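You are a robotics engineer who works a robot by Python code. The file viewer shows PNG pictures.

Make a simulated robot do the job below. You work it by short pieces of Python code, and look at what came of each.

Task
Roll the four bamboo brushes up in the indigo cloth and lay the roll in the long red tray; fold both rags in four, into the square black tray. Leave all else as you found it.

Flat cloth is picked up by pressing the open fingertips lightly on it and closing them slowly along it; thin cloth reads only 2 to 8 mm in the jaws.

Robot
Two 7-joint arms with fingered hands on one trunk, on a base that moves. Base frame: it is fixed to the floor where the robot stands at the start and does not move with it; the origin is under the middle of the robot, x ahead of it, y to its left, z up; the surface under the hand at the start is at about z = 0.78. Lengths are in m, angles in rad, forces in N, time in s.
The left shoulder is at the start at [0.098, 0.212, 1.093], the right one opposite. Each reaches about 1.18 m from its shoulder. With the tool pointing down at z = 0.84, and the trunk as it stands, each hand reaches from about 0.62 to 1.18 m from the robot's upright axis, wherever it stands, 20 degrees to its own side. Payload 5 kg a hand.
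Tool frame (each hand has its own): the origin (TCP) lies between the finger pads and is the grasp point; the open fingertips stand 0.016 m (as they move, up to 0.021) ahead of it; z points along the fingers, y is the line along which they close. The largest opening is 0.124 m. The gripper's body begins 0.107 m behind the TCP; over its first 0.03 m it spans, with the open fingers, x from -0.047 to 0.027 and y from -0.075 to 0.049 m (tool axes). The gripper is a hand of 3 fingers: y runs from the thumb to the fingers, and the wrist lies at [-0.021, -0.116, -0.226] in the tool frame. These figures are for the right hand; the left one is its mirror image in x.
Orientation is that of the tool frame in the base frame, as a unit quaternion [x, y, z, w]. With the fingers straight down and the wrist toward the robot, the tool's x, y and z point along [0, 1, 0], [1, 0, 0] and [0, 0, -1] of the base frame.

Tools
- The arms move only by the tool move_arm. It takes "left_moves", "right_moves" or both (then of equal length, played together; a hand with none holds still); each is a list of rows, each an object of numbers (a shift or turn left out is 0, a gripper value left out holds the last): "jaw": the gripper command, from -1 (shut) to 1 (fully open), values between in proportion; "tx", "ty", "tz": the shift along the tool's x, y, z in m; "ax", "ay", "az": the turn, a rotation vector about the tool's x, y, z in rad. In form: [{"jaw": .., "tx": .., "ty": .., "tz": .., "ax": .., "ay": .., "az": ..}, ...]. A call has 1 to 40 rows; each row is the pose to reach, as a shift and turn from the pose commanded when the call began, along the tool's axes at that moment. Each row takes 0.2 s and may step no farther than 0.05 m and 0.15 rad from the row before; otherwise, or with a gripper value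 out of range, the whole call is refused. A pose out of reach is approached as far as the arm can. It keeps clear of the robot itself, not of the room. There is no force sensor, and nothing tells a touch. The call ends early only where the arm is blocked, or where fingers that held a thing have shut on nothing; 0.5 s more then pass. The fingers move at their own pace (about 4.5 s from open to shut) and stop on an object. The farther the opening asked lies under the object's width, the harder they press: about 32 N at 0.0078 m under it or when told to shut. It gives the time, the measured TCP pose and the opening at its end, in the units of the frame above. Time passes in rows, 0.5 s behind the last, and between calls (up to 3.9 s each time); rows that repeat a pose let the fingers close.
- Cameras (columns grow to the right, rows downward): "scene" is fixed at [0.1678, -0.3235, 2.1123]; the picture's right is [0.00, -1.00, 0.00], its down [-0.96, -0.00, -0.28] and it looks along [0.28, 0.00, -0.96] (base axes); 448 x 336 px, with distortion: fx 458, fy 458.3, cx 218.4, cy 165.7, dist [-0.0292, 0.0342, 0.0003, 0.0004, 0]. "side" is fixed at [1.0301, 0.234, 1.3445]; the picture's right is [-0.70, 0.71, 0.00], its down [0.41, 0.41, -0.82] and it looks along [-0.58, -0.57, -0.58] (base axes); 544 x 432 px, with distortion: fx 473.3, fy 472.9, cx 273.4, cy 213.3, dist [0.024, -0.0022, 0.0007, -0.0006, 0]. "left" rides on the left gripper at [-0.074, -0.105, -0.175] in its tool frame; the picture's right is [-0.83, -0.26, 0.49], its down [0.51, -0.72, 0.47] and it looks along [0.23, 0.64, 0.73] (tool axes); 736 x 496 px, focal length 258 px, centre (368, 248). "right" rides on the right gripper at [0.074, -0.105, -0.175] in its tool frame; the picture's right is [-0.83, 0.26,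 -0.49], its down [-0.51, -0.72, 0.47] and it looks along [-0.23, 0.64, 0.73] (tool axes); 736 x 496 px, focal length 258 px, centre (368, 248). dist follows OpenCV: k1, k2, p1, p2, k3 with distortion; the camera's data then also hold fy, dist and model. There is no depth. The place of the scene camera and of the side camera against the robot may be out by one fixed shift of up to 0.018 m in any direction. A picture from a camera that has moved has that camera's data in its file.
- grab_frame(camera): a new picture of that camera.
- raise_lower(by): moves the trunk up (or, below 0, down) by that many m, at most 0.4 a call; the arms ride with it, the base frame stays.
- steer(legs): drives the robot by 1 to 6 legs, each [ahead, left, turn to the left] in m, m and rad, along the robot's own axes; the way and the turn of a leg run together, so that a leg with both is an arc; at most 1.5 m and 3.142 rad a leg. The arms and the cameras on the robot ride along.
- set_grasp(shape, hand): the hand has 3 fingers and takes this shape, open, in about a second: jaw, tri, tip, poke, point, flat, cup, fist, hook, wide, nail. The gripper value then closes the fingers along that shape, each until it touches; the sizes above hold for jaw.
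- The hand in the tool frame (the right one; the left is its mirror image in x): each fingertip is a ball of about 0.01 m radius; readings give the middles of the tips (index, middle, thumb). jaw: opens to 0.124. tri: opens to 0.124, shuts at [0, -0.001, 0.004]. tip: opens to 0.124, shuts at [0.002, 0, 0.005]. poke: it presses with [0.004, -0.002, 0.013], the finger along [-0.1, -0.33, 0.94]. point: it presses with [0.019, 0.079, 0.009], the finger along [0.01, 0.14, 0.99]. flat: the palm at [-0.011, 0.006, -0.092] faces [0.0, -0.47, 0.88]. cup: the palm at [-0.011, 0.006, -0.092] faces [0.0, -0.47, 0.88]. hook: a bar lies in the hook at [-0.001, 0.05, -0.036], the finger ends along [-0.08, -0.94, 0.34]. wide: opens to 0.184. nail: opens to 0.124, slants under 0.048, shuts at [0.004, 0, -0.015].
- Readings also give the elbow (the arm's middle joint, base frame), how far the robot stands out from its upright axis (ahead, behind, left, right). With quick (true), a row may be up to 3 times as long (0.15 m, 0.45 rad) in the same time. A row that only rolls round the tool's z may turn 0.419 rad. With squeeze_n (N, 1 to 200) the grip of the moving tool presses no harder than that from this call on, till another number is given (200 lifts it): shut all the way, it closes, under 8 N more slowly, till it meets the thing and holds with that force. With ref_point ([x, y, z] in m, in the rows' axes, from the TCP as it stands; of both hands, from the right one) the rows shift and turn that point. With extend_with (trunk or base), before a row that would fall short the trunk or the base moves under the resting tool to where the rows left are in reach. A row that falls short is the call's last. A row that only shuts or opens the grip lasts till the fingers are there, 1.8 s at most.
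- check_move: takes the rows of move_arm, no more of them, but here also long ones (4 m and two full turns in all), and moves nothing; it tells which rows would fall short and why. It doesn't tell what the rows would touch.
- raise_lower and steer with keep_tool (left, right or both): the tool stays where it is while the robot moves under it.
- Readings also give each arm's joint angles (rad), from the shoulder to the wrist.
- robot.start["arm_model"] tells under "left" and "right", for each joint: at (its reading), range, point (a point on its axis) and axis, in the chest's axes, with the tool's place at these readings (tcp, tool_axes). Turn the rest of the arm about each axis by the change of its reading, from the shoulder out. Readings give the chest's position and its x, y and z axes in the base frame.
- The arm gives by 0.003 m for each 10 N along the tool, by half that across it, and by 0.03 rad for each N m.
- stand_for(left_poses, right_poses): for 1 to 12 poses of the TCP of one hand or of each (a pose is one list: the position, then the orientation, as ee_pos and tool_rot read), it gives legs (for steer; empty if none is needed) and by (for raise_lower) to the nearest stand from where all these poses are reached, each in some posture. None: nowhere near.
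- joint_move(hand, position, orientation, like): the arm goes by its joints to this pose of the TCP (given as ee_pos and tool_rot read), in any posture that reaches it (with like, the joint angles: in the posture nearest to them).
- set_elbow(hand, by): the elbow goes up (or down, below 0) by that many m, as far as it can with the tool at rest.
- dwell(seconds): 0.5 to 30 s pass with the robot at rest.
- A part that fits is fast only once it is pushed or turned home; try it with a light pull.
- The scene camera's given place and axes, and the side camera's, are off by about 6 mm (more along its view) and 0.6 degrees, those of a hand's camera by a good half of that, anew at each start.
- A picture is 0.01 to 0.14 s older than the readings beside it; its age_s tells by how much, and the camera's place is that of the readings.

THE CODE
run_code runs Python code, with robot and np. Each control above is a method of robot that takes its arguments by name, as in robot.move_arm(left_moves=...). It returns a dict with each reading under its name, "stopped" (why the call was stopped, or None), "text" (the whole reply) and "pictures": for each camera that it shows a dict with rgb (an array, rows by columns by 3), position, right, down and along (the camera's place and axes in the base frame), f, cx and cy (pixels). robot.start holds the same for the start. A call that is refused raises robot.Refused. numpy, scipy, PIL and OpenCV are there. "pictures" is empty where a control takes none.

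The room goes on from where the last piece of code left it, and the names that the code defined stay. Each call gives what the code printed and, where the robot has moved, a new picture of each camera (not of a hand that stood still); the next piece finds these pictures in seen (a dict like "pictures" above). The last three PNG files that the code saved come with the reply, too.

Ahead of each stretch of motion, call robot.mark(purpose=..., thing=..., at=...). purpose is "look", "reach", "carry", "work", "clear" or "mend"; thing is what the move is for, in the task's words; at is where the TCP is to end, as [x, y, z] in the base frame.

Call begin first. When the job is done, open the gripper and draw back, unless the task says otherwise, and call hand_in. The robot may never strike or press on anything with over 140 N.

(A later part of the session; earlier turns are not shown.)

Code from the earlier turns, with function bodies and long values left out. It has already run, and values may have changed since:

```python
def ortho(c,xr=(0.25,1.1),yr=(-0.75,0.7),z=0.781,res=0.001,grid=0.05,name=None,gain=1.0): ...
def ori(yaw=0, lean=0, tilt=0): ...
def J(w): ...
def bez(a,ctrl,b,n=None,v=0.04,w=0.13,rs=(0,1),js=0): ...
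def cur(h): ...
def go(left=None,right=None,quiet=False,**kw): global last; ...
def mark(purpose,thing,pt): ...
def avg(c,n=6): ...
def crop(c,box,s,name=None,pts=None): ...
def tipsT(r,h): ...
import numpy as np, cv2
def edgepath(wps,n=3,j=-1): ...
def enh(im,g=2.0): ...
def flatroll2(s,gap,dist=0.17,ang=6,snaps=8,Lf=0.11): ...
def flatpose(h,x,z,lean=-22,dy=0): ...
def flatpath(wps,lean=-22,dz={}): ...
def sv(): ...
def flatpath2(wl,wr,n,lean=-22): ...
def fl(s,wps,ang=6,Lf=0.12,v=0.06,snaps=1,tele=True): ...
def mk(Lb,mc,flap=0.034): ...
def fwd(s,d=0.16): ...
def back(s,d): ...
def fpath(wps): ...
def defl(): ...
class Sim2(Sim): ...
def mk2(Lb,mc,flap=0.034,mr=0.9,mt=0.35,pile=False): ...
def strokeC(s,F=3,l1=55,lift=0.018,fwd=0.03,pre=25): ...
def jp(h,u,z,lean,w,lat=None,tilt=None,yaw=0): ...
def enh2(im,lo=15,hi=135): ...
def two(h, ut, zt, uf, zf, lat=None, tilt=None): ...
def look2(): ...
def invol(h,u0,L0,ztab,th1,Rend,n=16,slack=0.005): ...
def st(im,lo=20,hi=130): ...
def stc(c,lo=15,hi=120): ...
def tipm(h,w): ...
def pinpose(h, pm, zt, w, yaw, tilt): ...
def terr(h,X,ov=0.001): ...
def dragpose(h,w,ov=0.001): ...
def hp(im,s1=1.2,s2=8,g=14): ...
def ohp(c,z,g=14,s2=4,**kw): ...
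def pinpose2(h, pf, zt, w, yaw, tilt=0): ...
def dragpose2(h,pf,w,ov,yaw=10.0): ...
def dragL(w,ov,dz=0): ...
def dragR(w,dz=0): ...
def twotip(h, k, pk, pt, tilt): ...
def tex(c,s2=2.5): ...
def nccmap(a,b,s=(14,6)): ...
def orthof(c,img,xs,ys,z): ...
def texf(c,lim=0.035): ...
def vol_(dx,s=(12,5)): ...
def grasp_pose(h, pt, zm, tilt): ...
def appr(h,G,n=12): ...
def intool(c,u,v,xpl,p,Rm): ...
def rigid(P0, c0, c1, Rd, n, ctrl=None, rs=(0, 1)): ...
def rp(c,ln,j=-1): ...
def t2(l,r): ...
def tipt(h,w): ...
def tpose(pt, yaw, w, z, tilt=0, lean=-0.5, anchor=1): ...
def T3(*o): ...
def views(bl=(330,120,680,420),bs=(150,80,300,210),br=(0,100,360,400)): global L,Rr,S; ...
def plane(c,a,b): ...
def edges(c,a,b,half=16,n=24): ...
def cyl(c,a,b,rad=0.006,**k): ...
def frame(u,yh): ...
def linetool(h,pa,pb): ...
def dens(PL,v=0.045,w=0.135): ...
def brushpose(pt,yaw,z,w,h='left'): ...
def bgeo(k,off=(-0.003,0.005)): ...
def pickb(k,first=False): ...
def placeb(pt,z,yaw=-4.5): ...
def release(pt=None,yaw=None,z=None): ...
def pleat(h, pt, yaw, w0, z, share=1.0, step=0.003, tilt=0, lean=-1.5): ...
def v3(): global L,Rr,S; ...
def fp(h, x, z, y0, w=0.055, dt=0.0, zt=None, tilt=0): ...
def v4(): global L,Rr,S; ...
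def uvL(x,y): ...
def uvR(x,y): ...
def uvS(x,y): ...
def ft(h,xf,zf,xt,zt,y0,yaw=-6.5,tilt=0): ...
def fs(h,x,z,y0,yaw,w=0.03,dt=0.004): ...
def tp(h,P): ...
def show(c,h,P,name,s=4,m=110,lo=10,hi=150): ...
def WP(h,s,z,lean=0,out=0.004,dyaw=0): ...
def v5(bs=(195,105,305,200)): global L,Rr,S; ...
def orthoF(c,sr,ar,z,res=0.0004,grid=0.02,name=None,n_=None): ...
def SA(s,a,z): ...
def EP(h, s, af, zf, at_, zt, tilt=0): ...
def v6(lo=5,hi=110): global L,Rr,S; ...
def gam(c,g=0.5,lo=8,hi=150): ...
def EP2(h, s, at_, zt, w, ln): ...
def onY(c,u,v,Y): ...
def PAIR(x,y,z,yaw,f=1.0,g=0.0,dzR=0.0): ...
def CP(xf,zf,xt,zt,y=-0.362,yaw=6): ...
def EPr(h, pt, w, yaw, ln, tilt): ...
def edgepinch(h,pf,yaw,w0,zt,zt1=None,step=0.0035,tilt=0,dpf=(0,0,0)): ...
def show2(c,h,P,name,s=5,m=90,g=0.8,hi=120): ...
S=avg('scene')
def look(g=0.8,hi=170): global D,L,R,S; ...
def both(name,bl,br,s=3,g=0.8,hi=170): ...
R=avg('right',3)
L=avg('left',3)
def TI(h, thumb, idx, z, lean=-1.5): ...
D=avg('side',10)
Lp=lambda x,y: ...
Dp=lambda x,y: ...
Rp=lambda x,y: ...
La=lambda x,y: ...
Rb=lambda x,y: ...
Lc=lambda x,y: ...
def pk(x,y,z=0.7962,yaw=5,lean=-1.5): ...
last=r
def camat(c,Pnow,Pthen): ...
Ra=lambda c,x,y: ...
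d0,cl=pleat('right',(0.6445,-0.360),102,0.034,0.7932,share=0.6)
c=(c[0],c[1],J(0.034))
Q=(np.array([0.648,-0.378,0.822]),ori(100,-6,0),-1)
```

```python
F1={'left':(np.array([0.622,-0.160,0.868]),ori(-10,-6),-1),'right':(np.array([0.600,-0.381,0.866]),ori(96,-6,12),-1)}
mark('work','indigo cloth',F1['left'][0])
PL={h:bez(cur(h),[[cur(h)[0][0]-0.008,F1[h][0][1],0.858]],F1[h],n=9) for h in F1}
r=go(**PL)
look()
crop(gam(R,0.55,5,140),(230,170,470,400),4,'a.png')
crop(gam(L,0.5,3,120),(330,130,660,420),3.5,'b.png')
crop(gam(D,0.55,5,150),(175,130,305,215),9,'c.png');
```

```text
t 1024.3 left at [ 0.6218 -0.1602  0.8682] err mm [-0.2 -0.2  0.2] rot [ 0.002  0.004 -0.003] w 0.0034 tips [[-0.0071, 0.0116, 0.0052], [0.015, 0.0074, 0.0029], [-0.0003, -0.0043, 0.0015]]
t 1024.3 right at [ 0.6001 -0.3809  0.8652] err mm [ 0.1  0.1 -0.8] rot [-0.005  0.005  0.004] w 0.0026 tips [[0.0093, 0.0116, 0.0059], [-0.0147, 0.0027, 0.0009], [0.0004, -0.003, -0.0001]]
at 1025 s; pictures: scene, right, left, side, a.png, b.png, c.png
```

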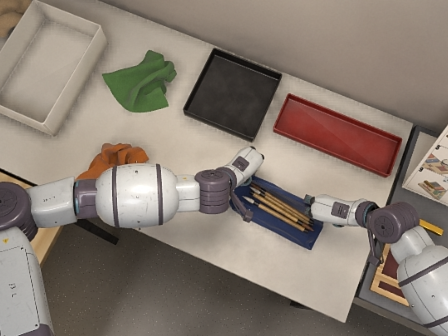

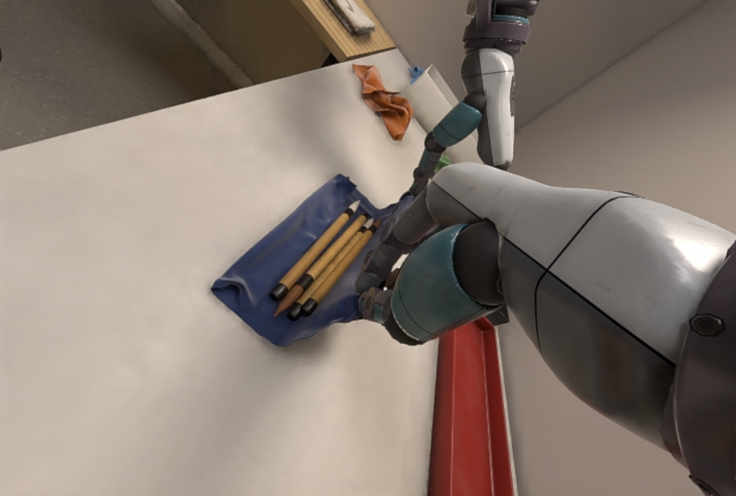

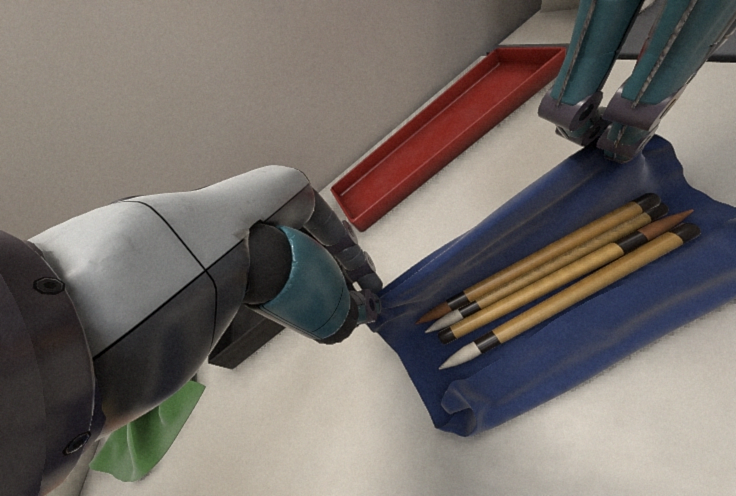

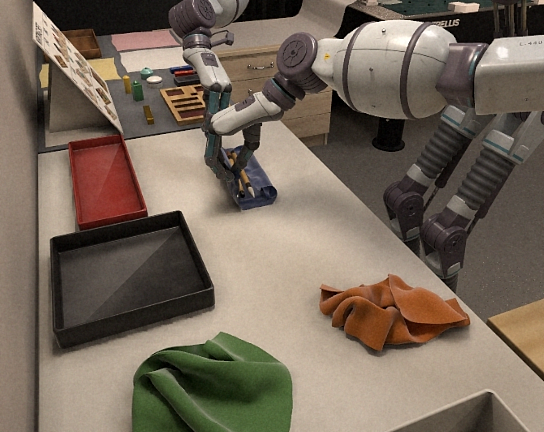

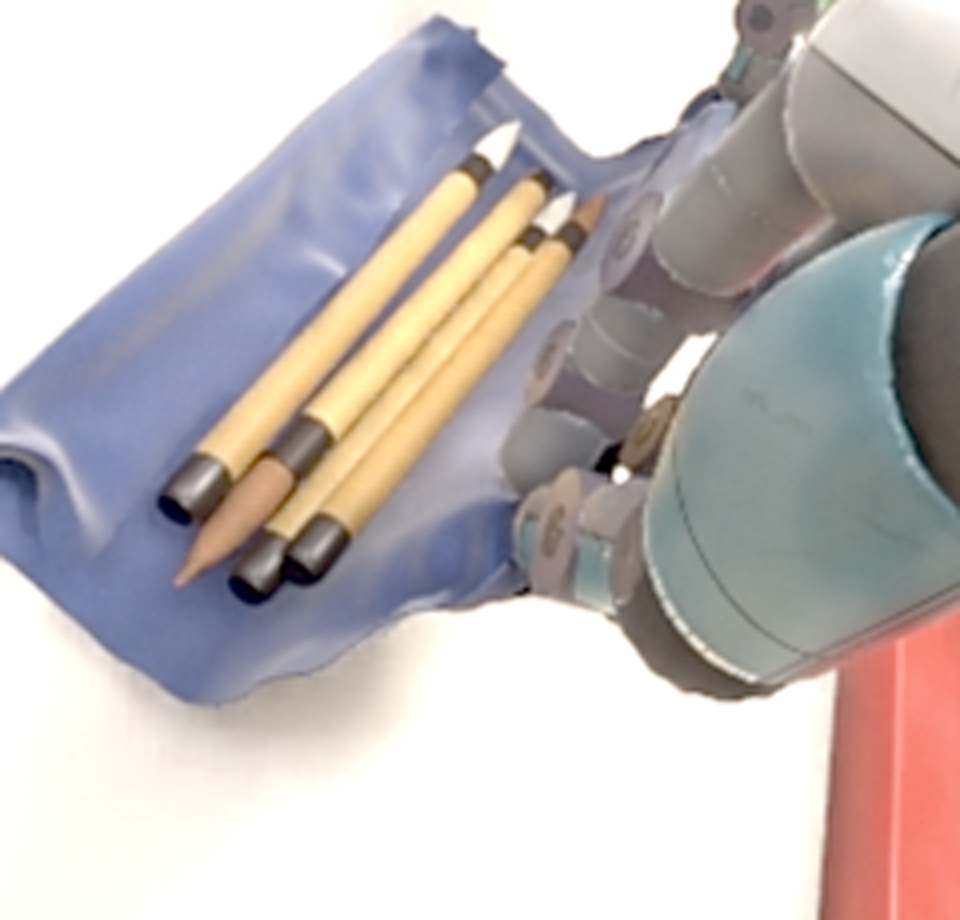

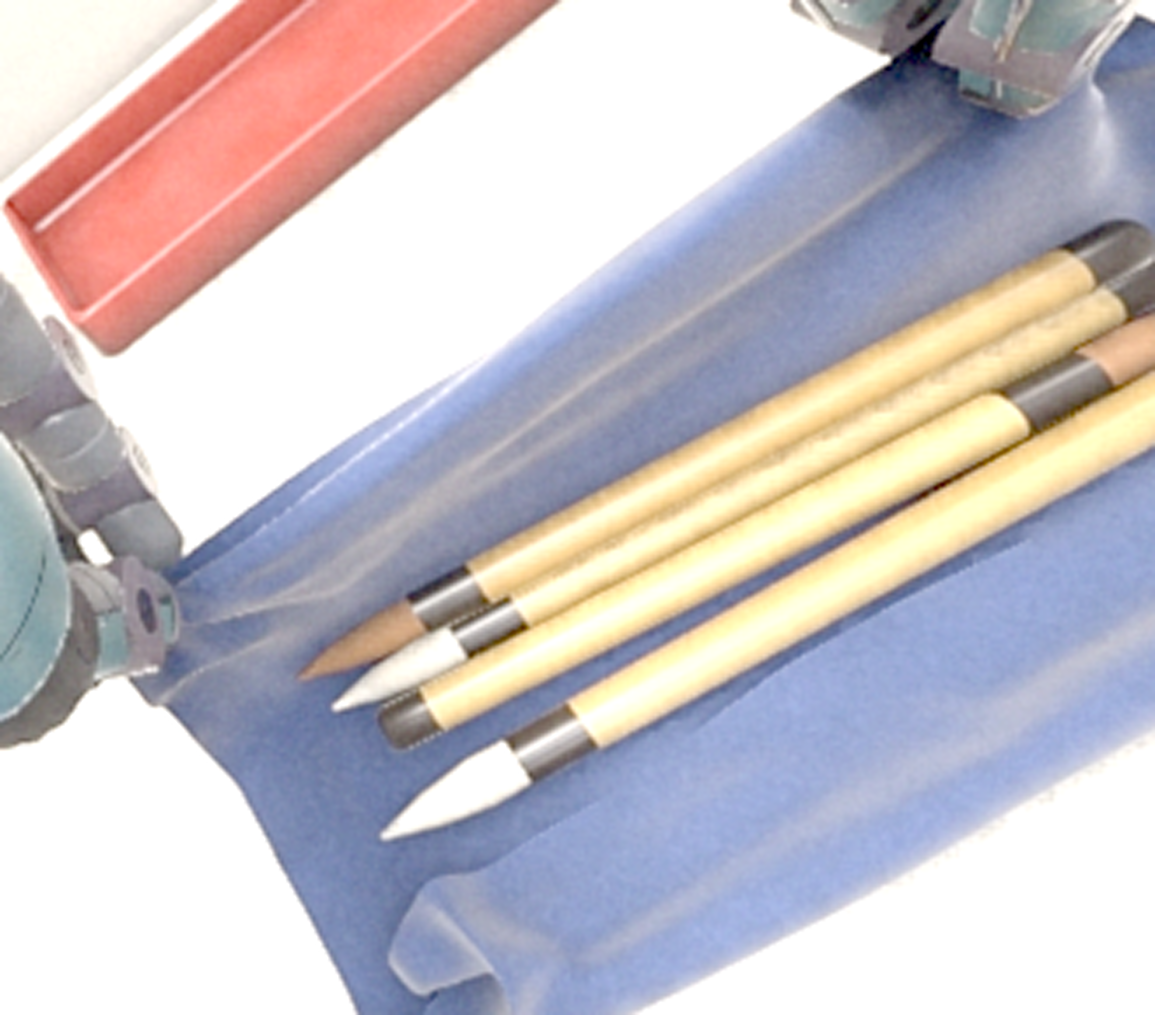

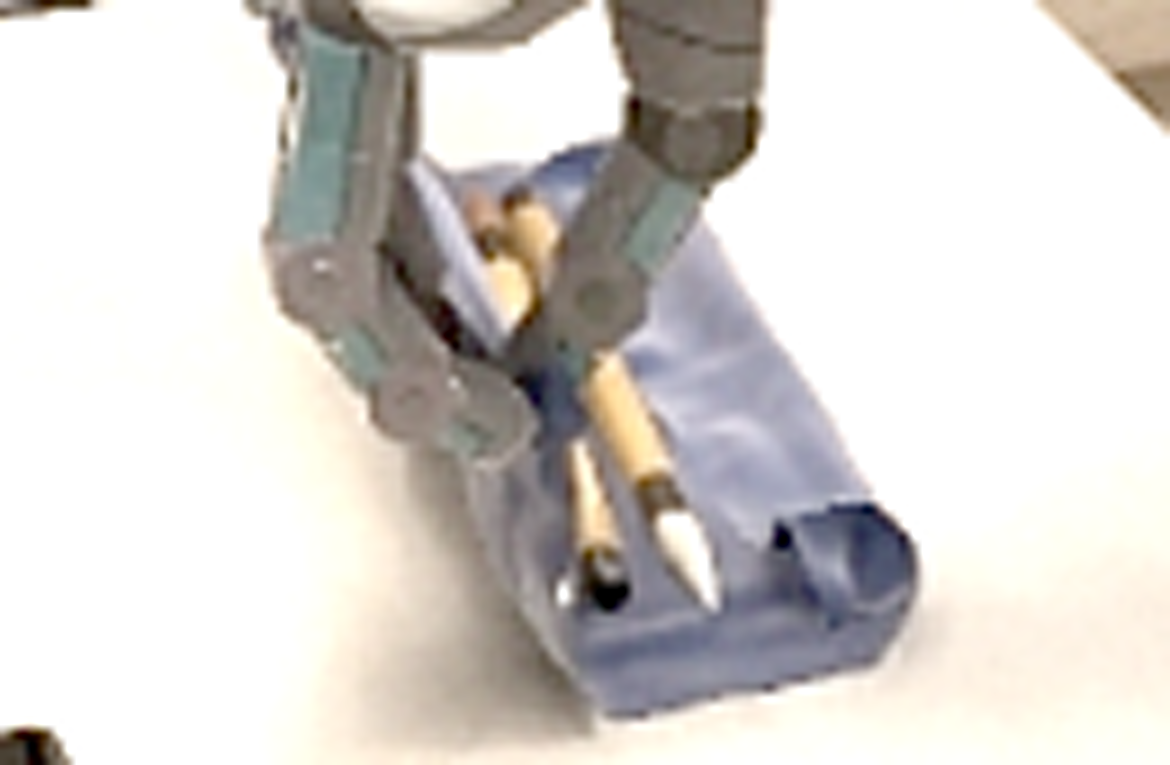

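```python
crop(gam(L,0.55,3,130),(400,170,736,440),4,'a.png')
Ra=lambda x,y:(R,230+x/4-.5,170+y/4-.5);Lb=lambda x,y:(L,330+x/3.5-.5,130+y/3.5-.5)
print('tips b1',T3(Ra(517,122),Lb(383,838)),'b2',T3(Ra(540,178),Lb(395,728)),'b3',T3(Ra(571,195),Lb(333,711)),'b4',T3(Ra(602,197),Lb(300,678)))
print('ends b1',T3(Ra(190,490),(L,688,232)),'b3',T3(Ra(260,570),(L,657,212)),'b4',T3(Ra(315,550),(L,648,202)),'b2tip',T3(Ra(177,586),(L,692.5,210.5)))
print(tipsT(last,'left'),tipsT(last,'right'))
ortho(gam(S,0.5,5,140),(0.45,0.72),(-0.45,-0.12),0.795,0.0003,0.02,name='c.png');
```

```text
tips b1 (array([ 0.5698, -0.1714,  0.7926]), [0.003, 0.003]) b2 (array([ 0.589 , -0.1896,  0.7944]), [0.0034, 0.0034]) b3 (array([ 0.6046, -0.1778,  0.7912]), [0.003, 0.003]) b4 (array([ 0.6133, -0.1762,  0.8001]), [0.0031, 0.0031])
ends b1 (array([ 0.5492, -0.3814,  0.7913]), [0.0024, 0.0024]) b3 (array([ 0.5731, -0.3869,  0.7915]), [0.0019, 0.0019]) b4 (array([ 0.578 , -0.3821,  0.8049]), [0.0018, 0.0018]) b2tip (array([ 0.5597, -0.4007,  0.7891]), [0.0024, 0.0024])
[[ 0.6324 -0.1693  0.8642]
 [ 0.632  -0.1468  0.8661]
 [ 0.6177 -0.1598  0.8663]] [[ 0.5909 -0.3695  0.8587]
 [ 0.6143 -0.3768  0.8676]
 [ 0.6    -0.3839  0.8649]]
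at 1025 s; pictures: a.png, c.png
```

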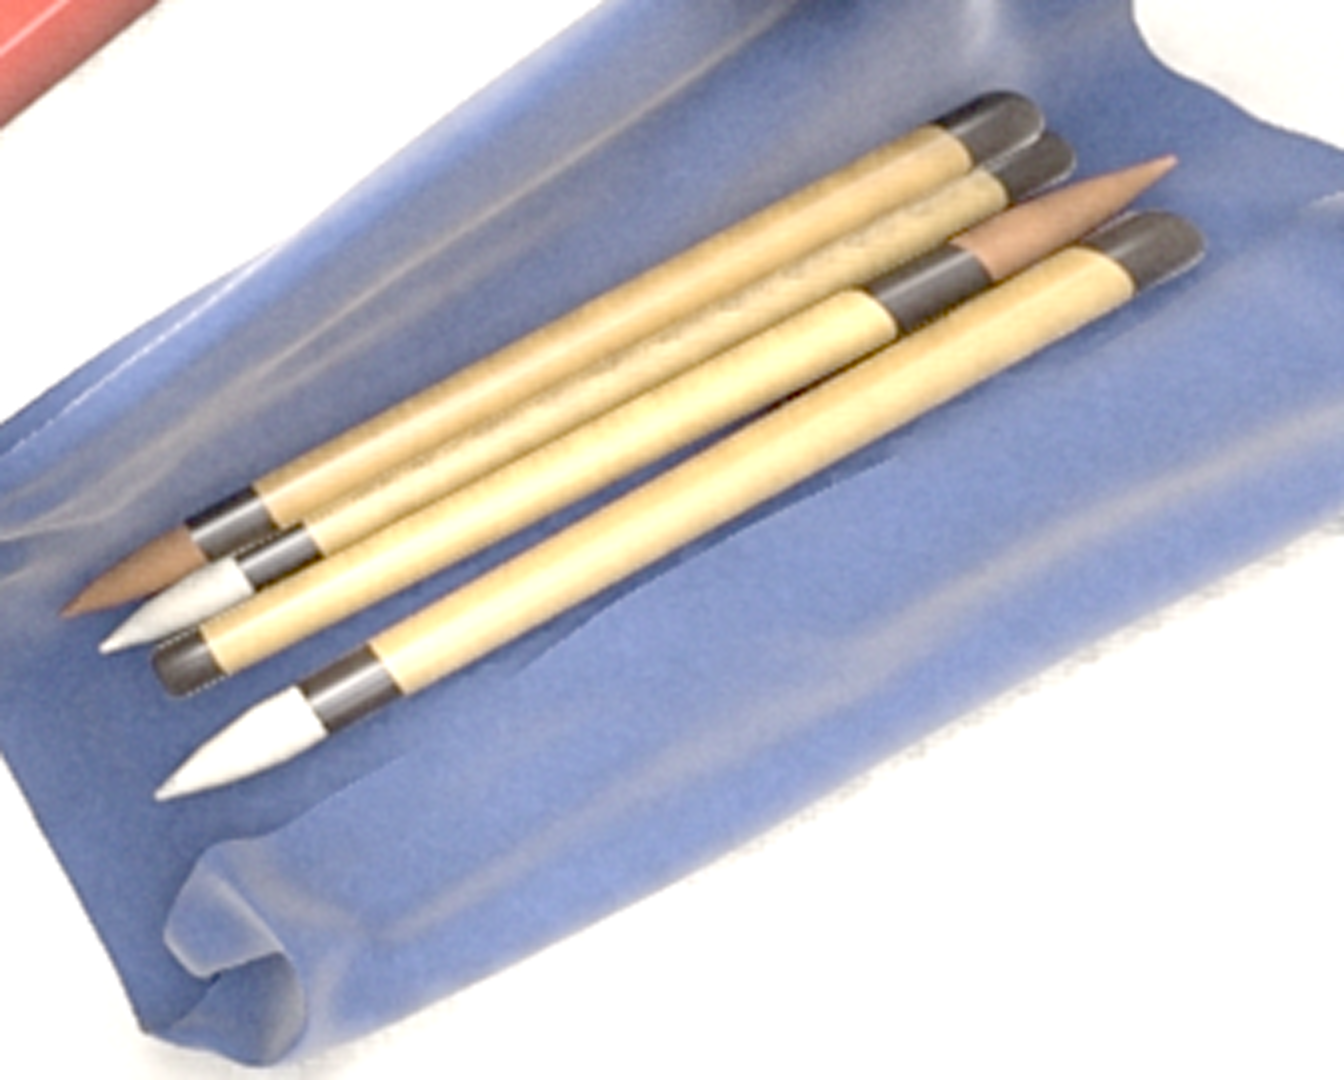

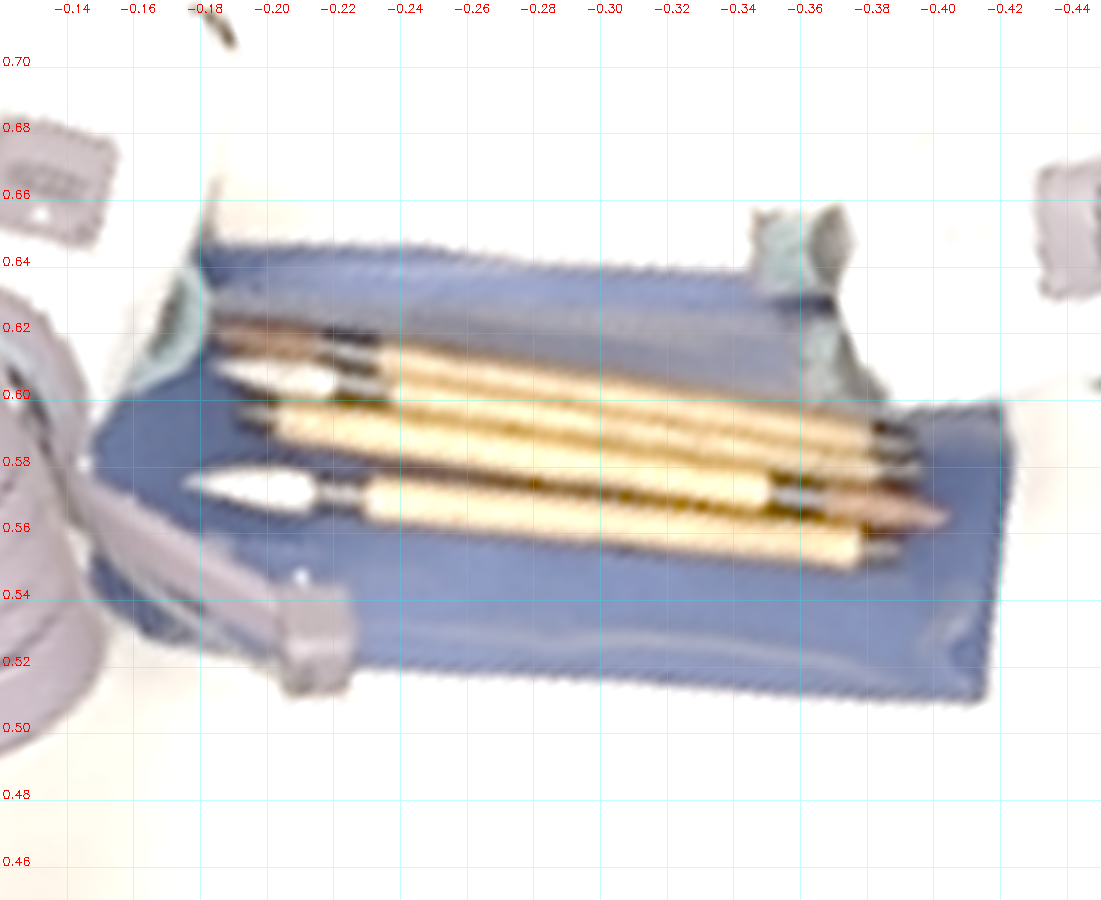

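```python
F2={'left':(np.array([0.553,-0.160,0.808]),ori(-10,-20),-1),'right':(np.array([0.529,-0.381,0.807]),ori(88,-6,33),-1)}
mark('work','indigo cloth',F2['left'][0])
PL={'left':bez(cur('left'),[[0.585,-0.16,0.866],[0.55,-0.16,0.845]],F2['left'],n=12),'right':bez(cur('right'),[[0.562,-0.381,0.864],[0.526,-0.381,0.843]],F2['right'],n=12)}
r=go(**PL)
look()
crop(gam(R,0.55,5,140),(270,150,490,400),4,'a.png')
crop(gam(L,0.5,3,120),(330,100,736,420),3,'b.png')
crop(gam(D,0.55,5,150),(175,130,305,215),9,'c.png');
```

```text
t 1027.6 left at [ 0.5524 -0.1604  0.809 ] err mm [-0.6 -0.4  1. ] rot [ 0.003  0.003 -0.002] w 0.0032 tips [[-0.0071, 0.0116, 0.0052], [0.015, 0.0074, 0.0029], [-0.0003, -0.0043, 0.0015]]
t 1027.6 right at [ 0.5286 -0.3813  0.807 ] err mm [-0.4 -0.3  0. ] rot [-0.001  0.003  0.002] w 0.0023 tips [[0.007, 0.0134, 0.0047], [-0.0147, 0.0027, 0.0009], [-0.0008, -0.0021, -0.0006]]
at 1028 s; pictures: scene, right, left, side, a.png, b.png, c.png
```

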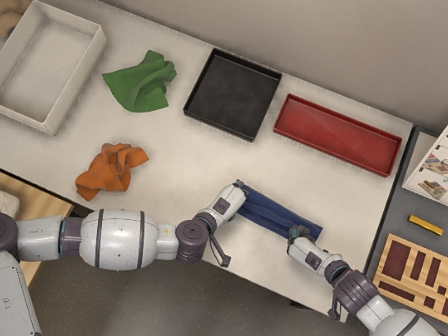

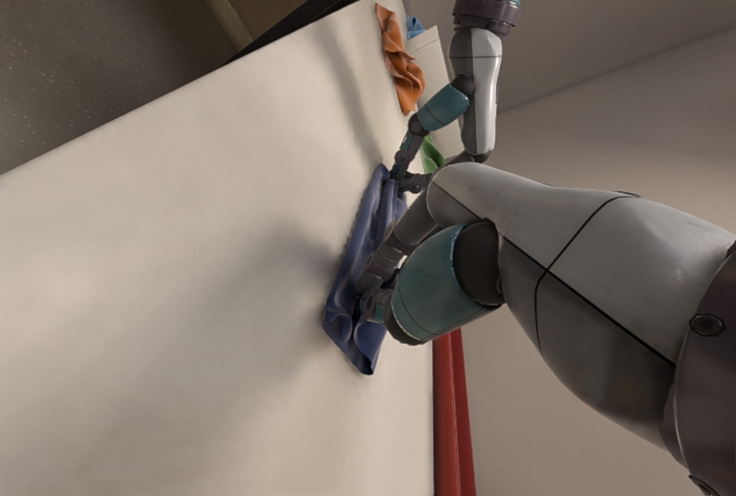

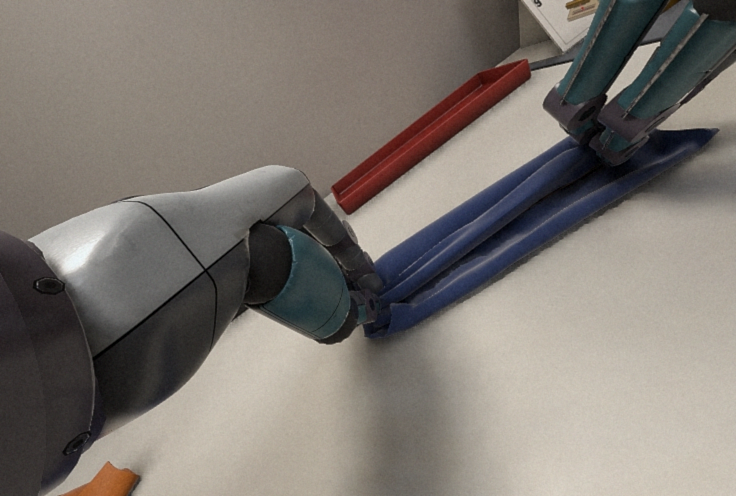

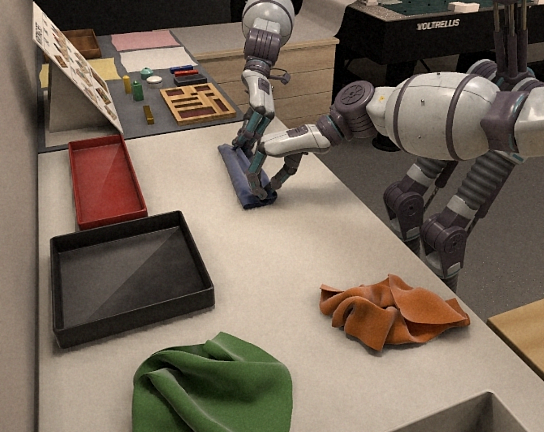

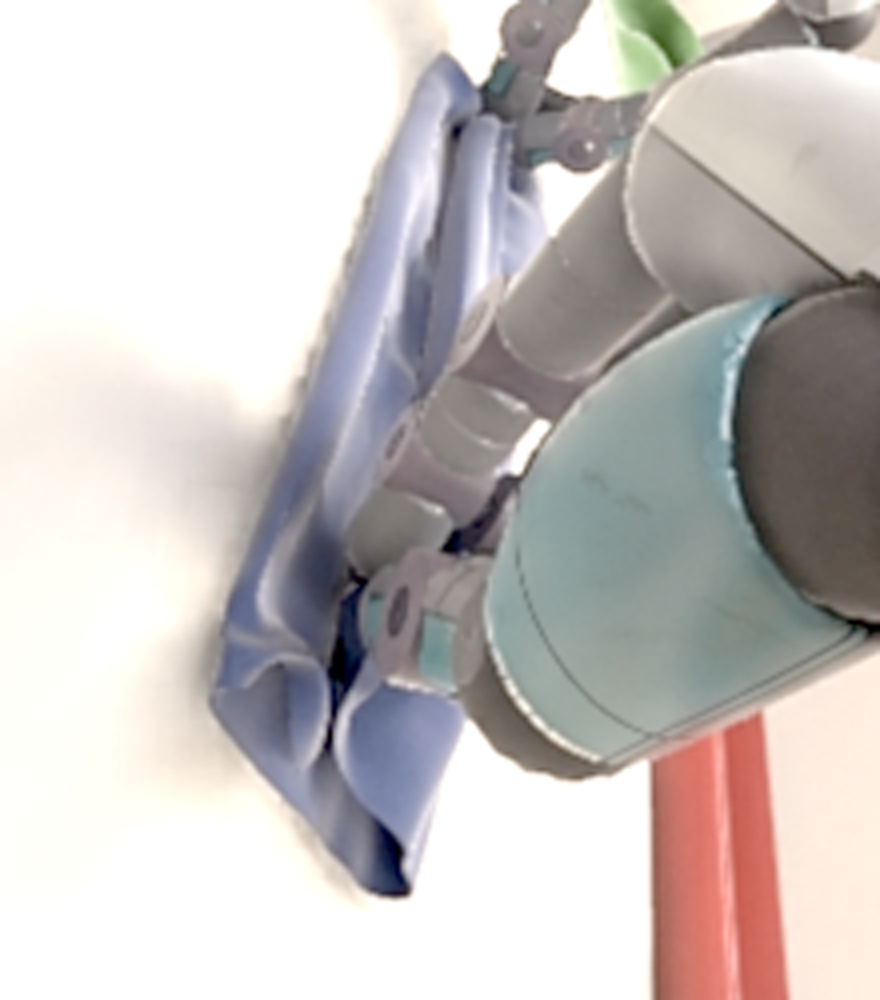

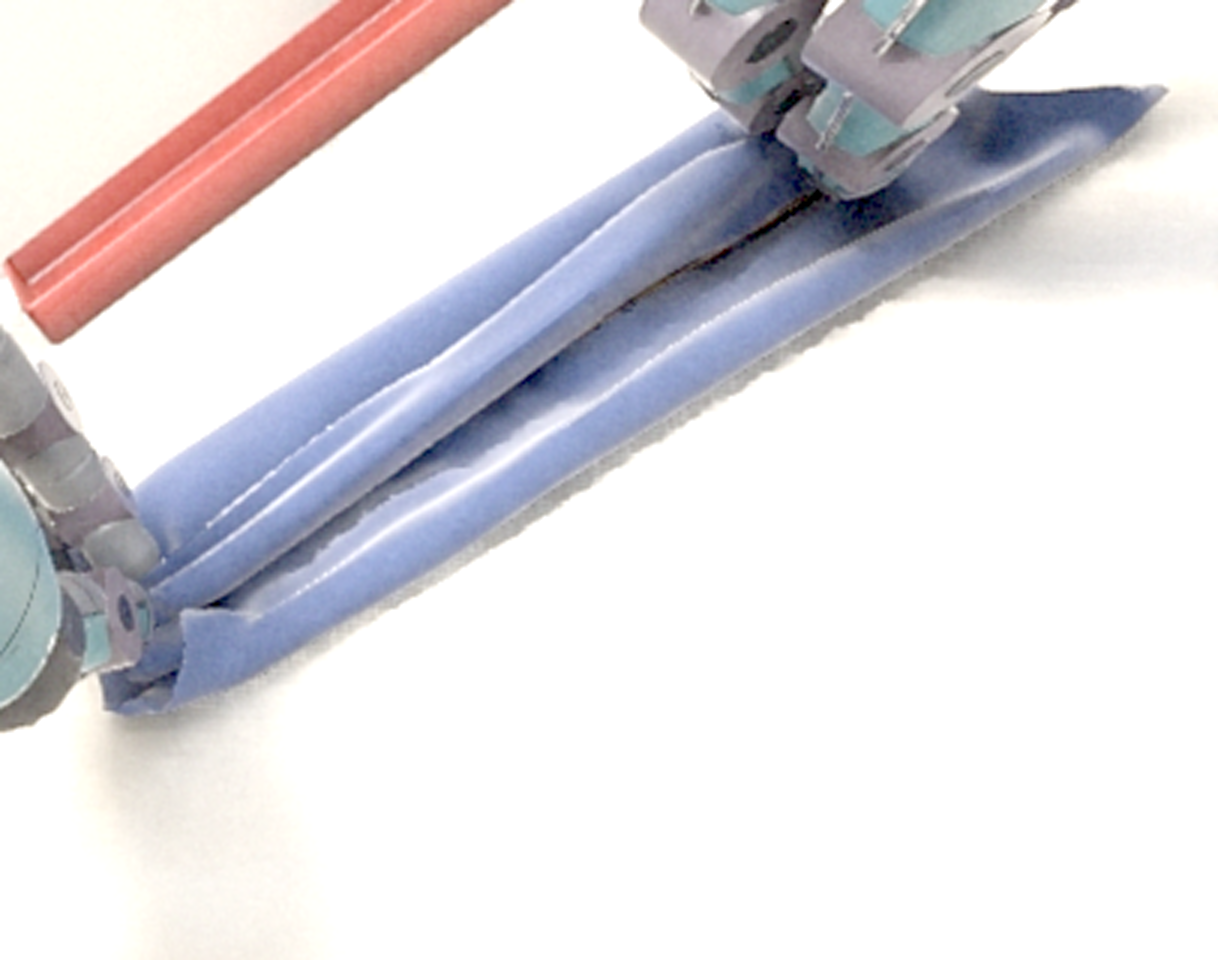

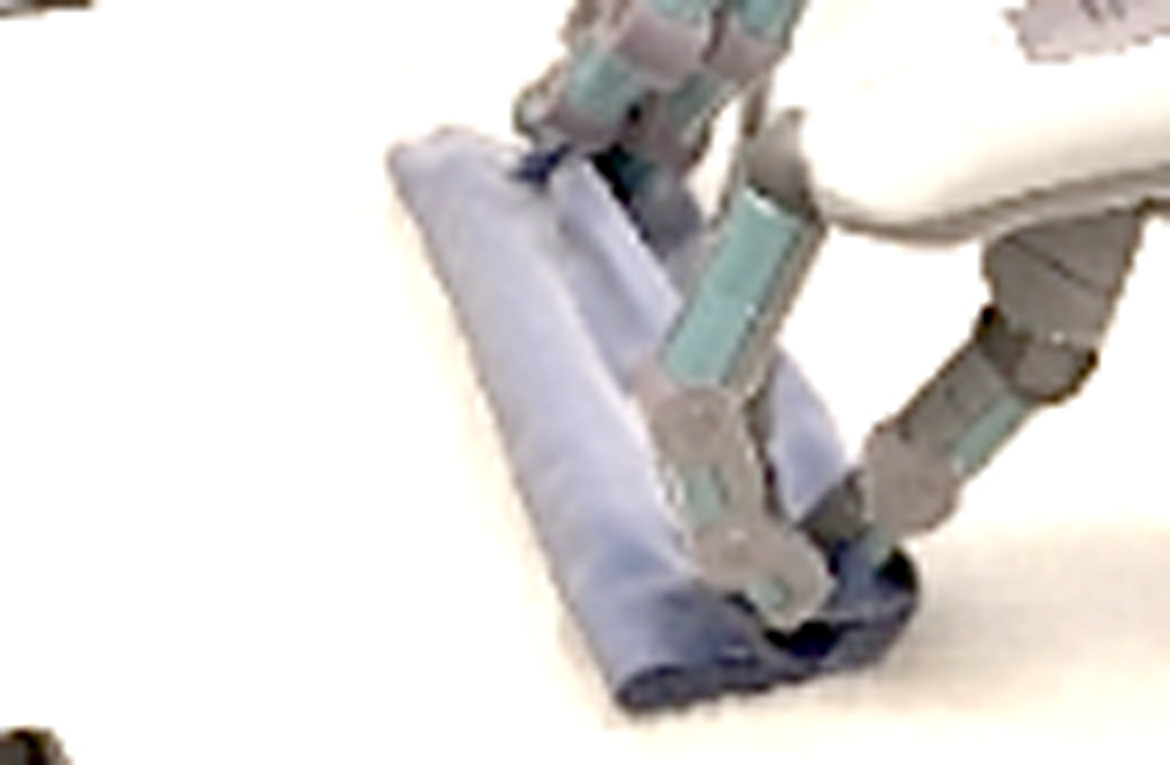

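```python
pl,Rl,_=cur('left');pr,Rr,_=cur('right')
HL=(np.array([0.538,-0.150,0.85]),ori(-85,-4),J(0.03));HR=(np.array([0.515,-0.405,0.85]),ori(88,-8,10),J(0.03))
mark('clear','indigo cloth',HL[0])
oL=(pl-Rl[:,1]*0.006+[0,0.001,0.002],Rl,J(0.016));oR=(pr-Rr[:,1]*0.006+[0,0,0.001],Rr,J(0.018))
PLl=[(pl-Rl[:,1]*0.003,Rl,J(0.012)),oL,oL]+bez(oL,[oL[0]+[-0.004,0.012,0.02],oL[0]+[-0.004,0.014,0.045]],HL,n=14,rs=(0.12,1),js=0.3)
PLr=[(pr-Rr[:,1]*0.003,Rr,J(0.012)),oR,oR]+bez(oR,[oR[0]+[-0.008,-0.01,0.02],oR[0]+[-0.01,-0.014,0.04]],HR,n=10,rs=(0.15,1),js=0.3)
r=go(left=PLl,right=PLr)
look()
crop(gam(R,0.55,5,140),(270,160,490,400),4,'a.png')
crop(gam(L,0.5,3,120),(290,160,510,400),4,'b.png')
ortho(gam(S,0.5,5,140),(0.46,0.66),(-0.45,-0.12),0.795,0.0003,0.02,name='c.png');
```

```text
t 1031.9 left at [ 0.5379 -0.1497  0.8507] err mm [-0.1  0.3  0.7] rot [-0.001  0.     0.002] w 0.0278 tips [[-0.0081, 0.0245, 0.0053], [0.0147, 0.0247, 0.0049], [0.0001, -0.0261, 0.0046]]
t 1031.9 right at [ 0.5151 -0.4049  0.8505] err mm [0.1 0.1 0.5] rot [-0.003  0.    -0.003] w 0.0296 tips [[0.0079, 0.0238, 0.0045], [-0.0162, 0.0252, 0.0053], [0.0003, -0.0259, 0.0041]]
at 1032 s; pictures: scene, right, left, side, a.png, b.png, c.png
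```

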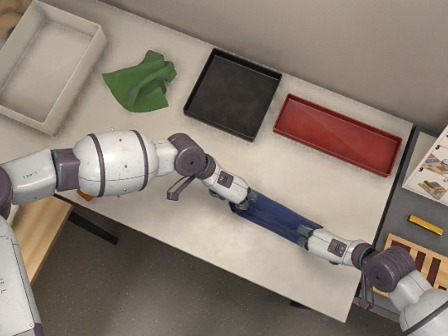

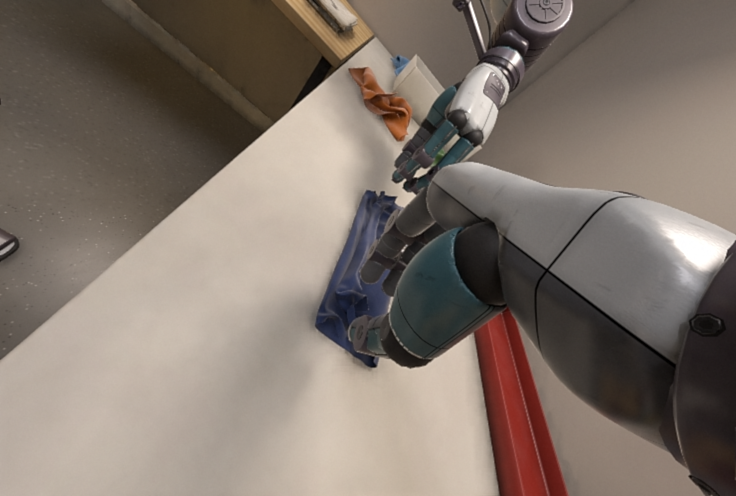

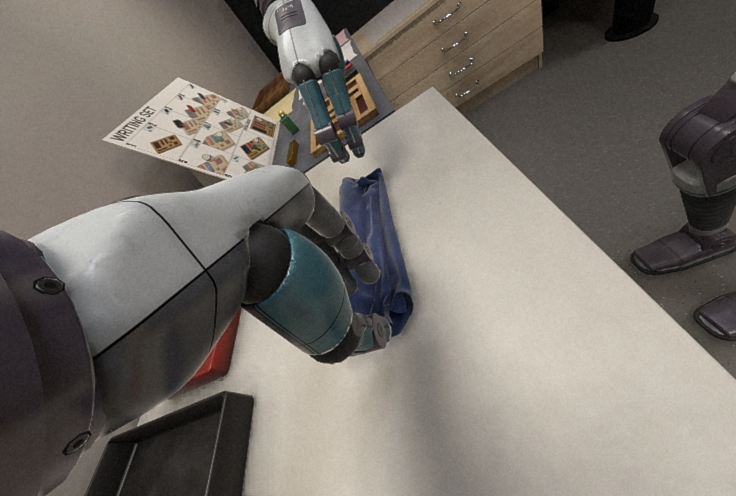

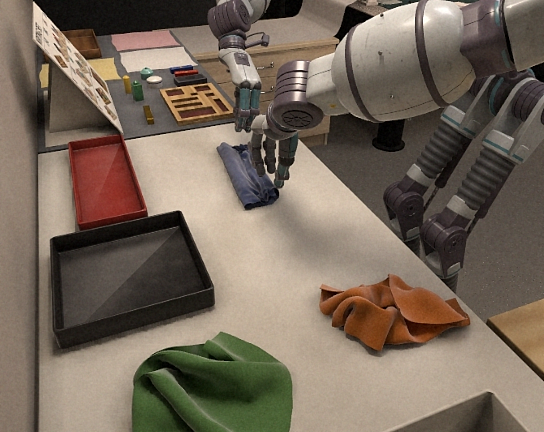

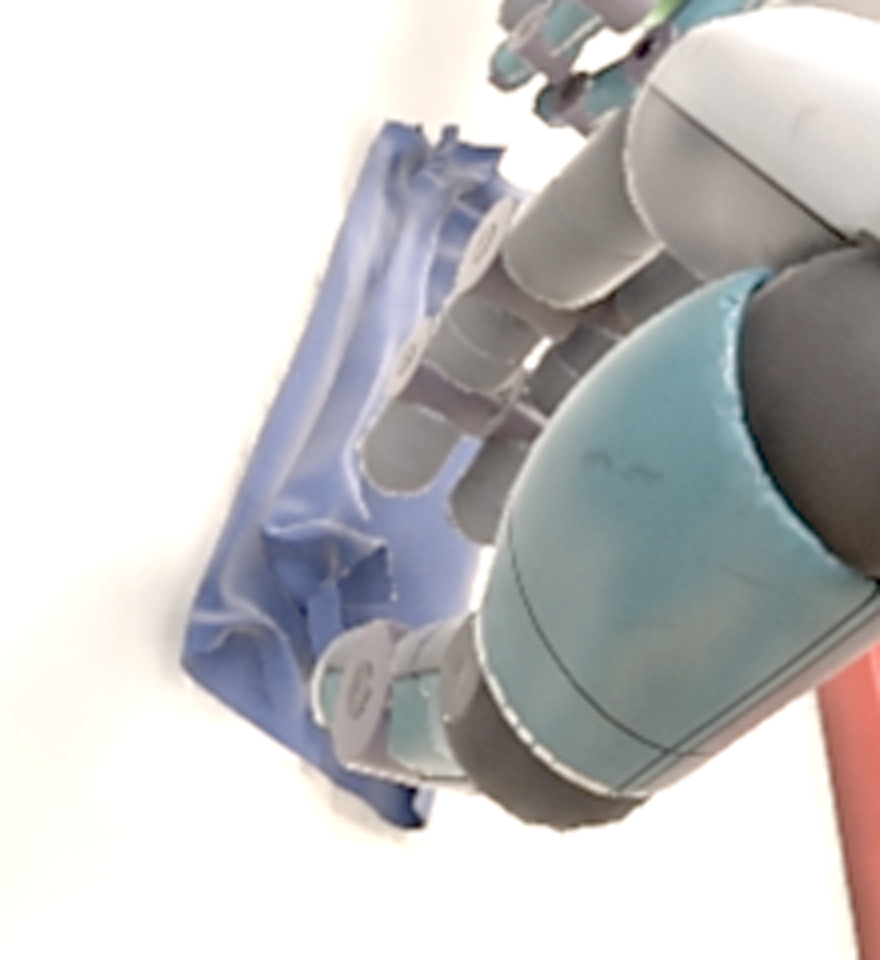

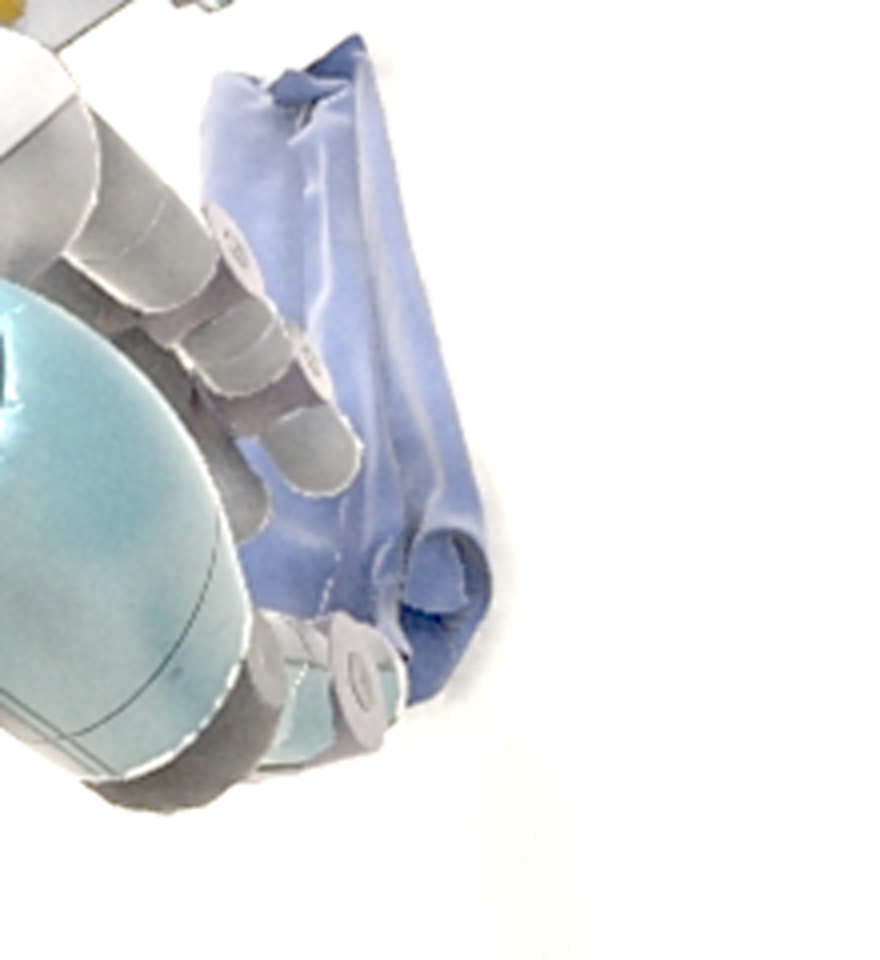

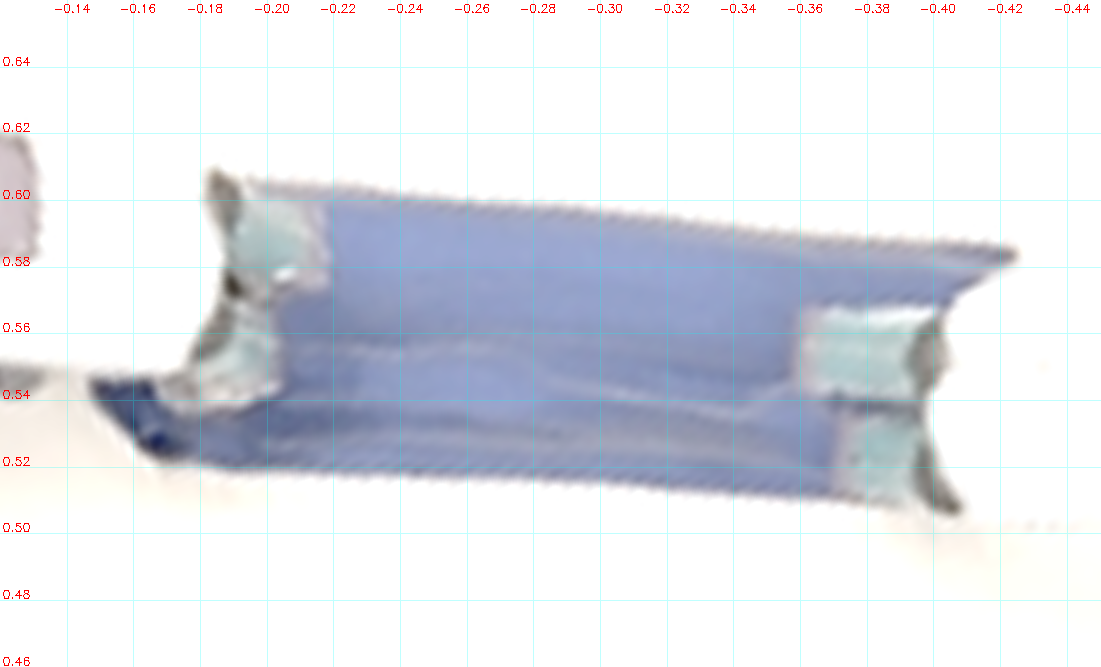

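```python
L=avg('left',6);R=avg('right',6);D=avg('side',12)
crop(gam(L,0.6,5,110),(355,270,430,345),13,'a.png')
crop(gam(R,0.6,5,120),(305,275,390,375),11,'b.png')
crop(gam(D,0.55,3,130),(235,175,290,215),18,'c.png');
```

```text
at 1032 s; pictures: a.png, b.png, c.png
```

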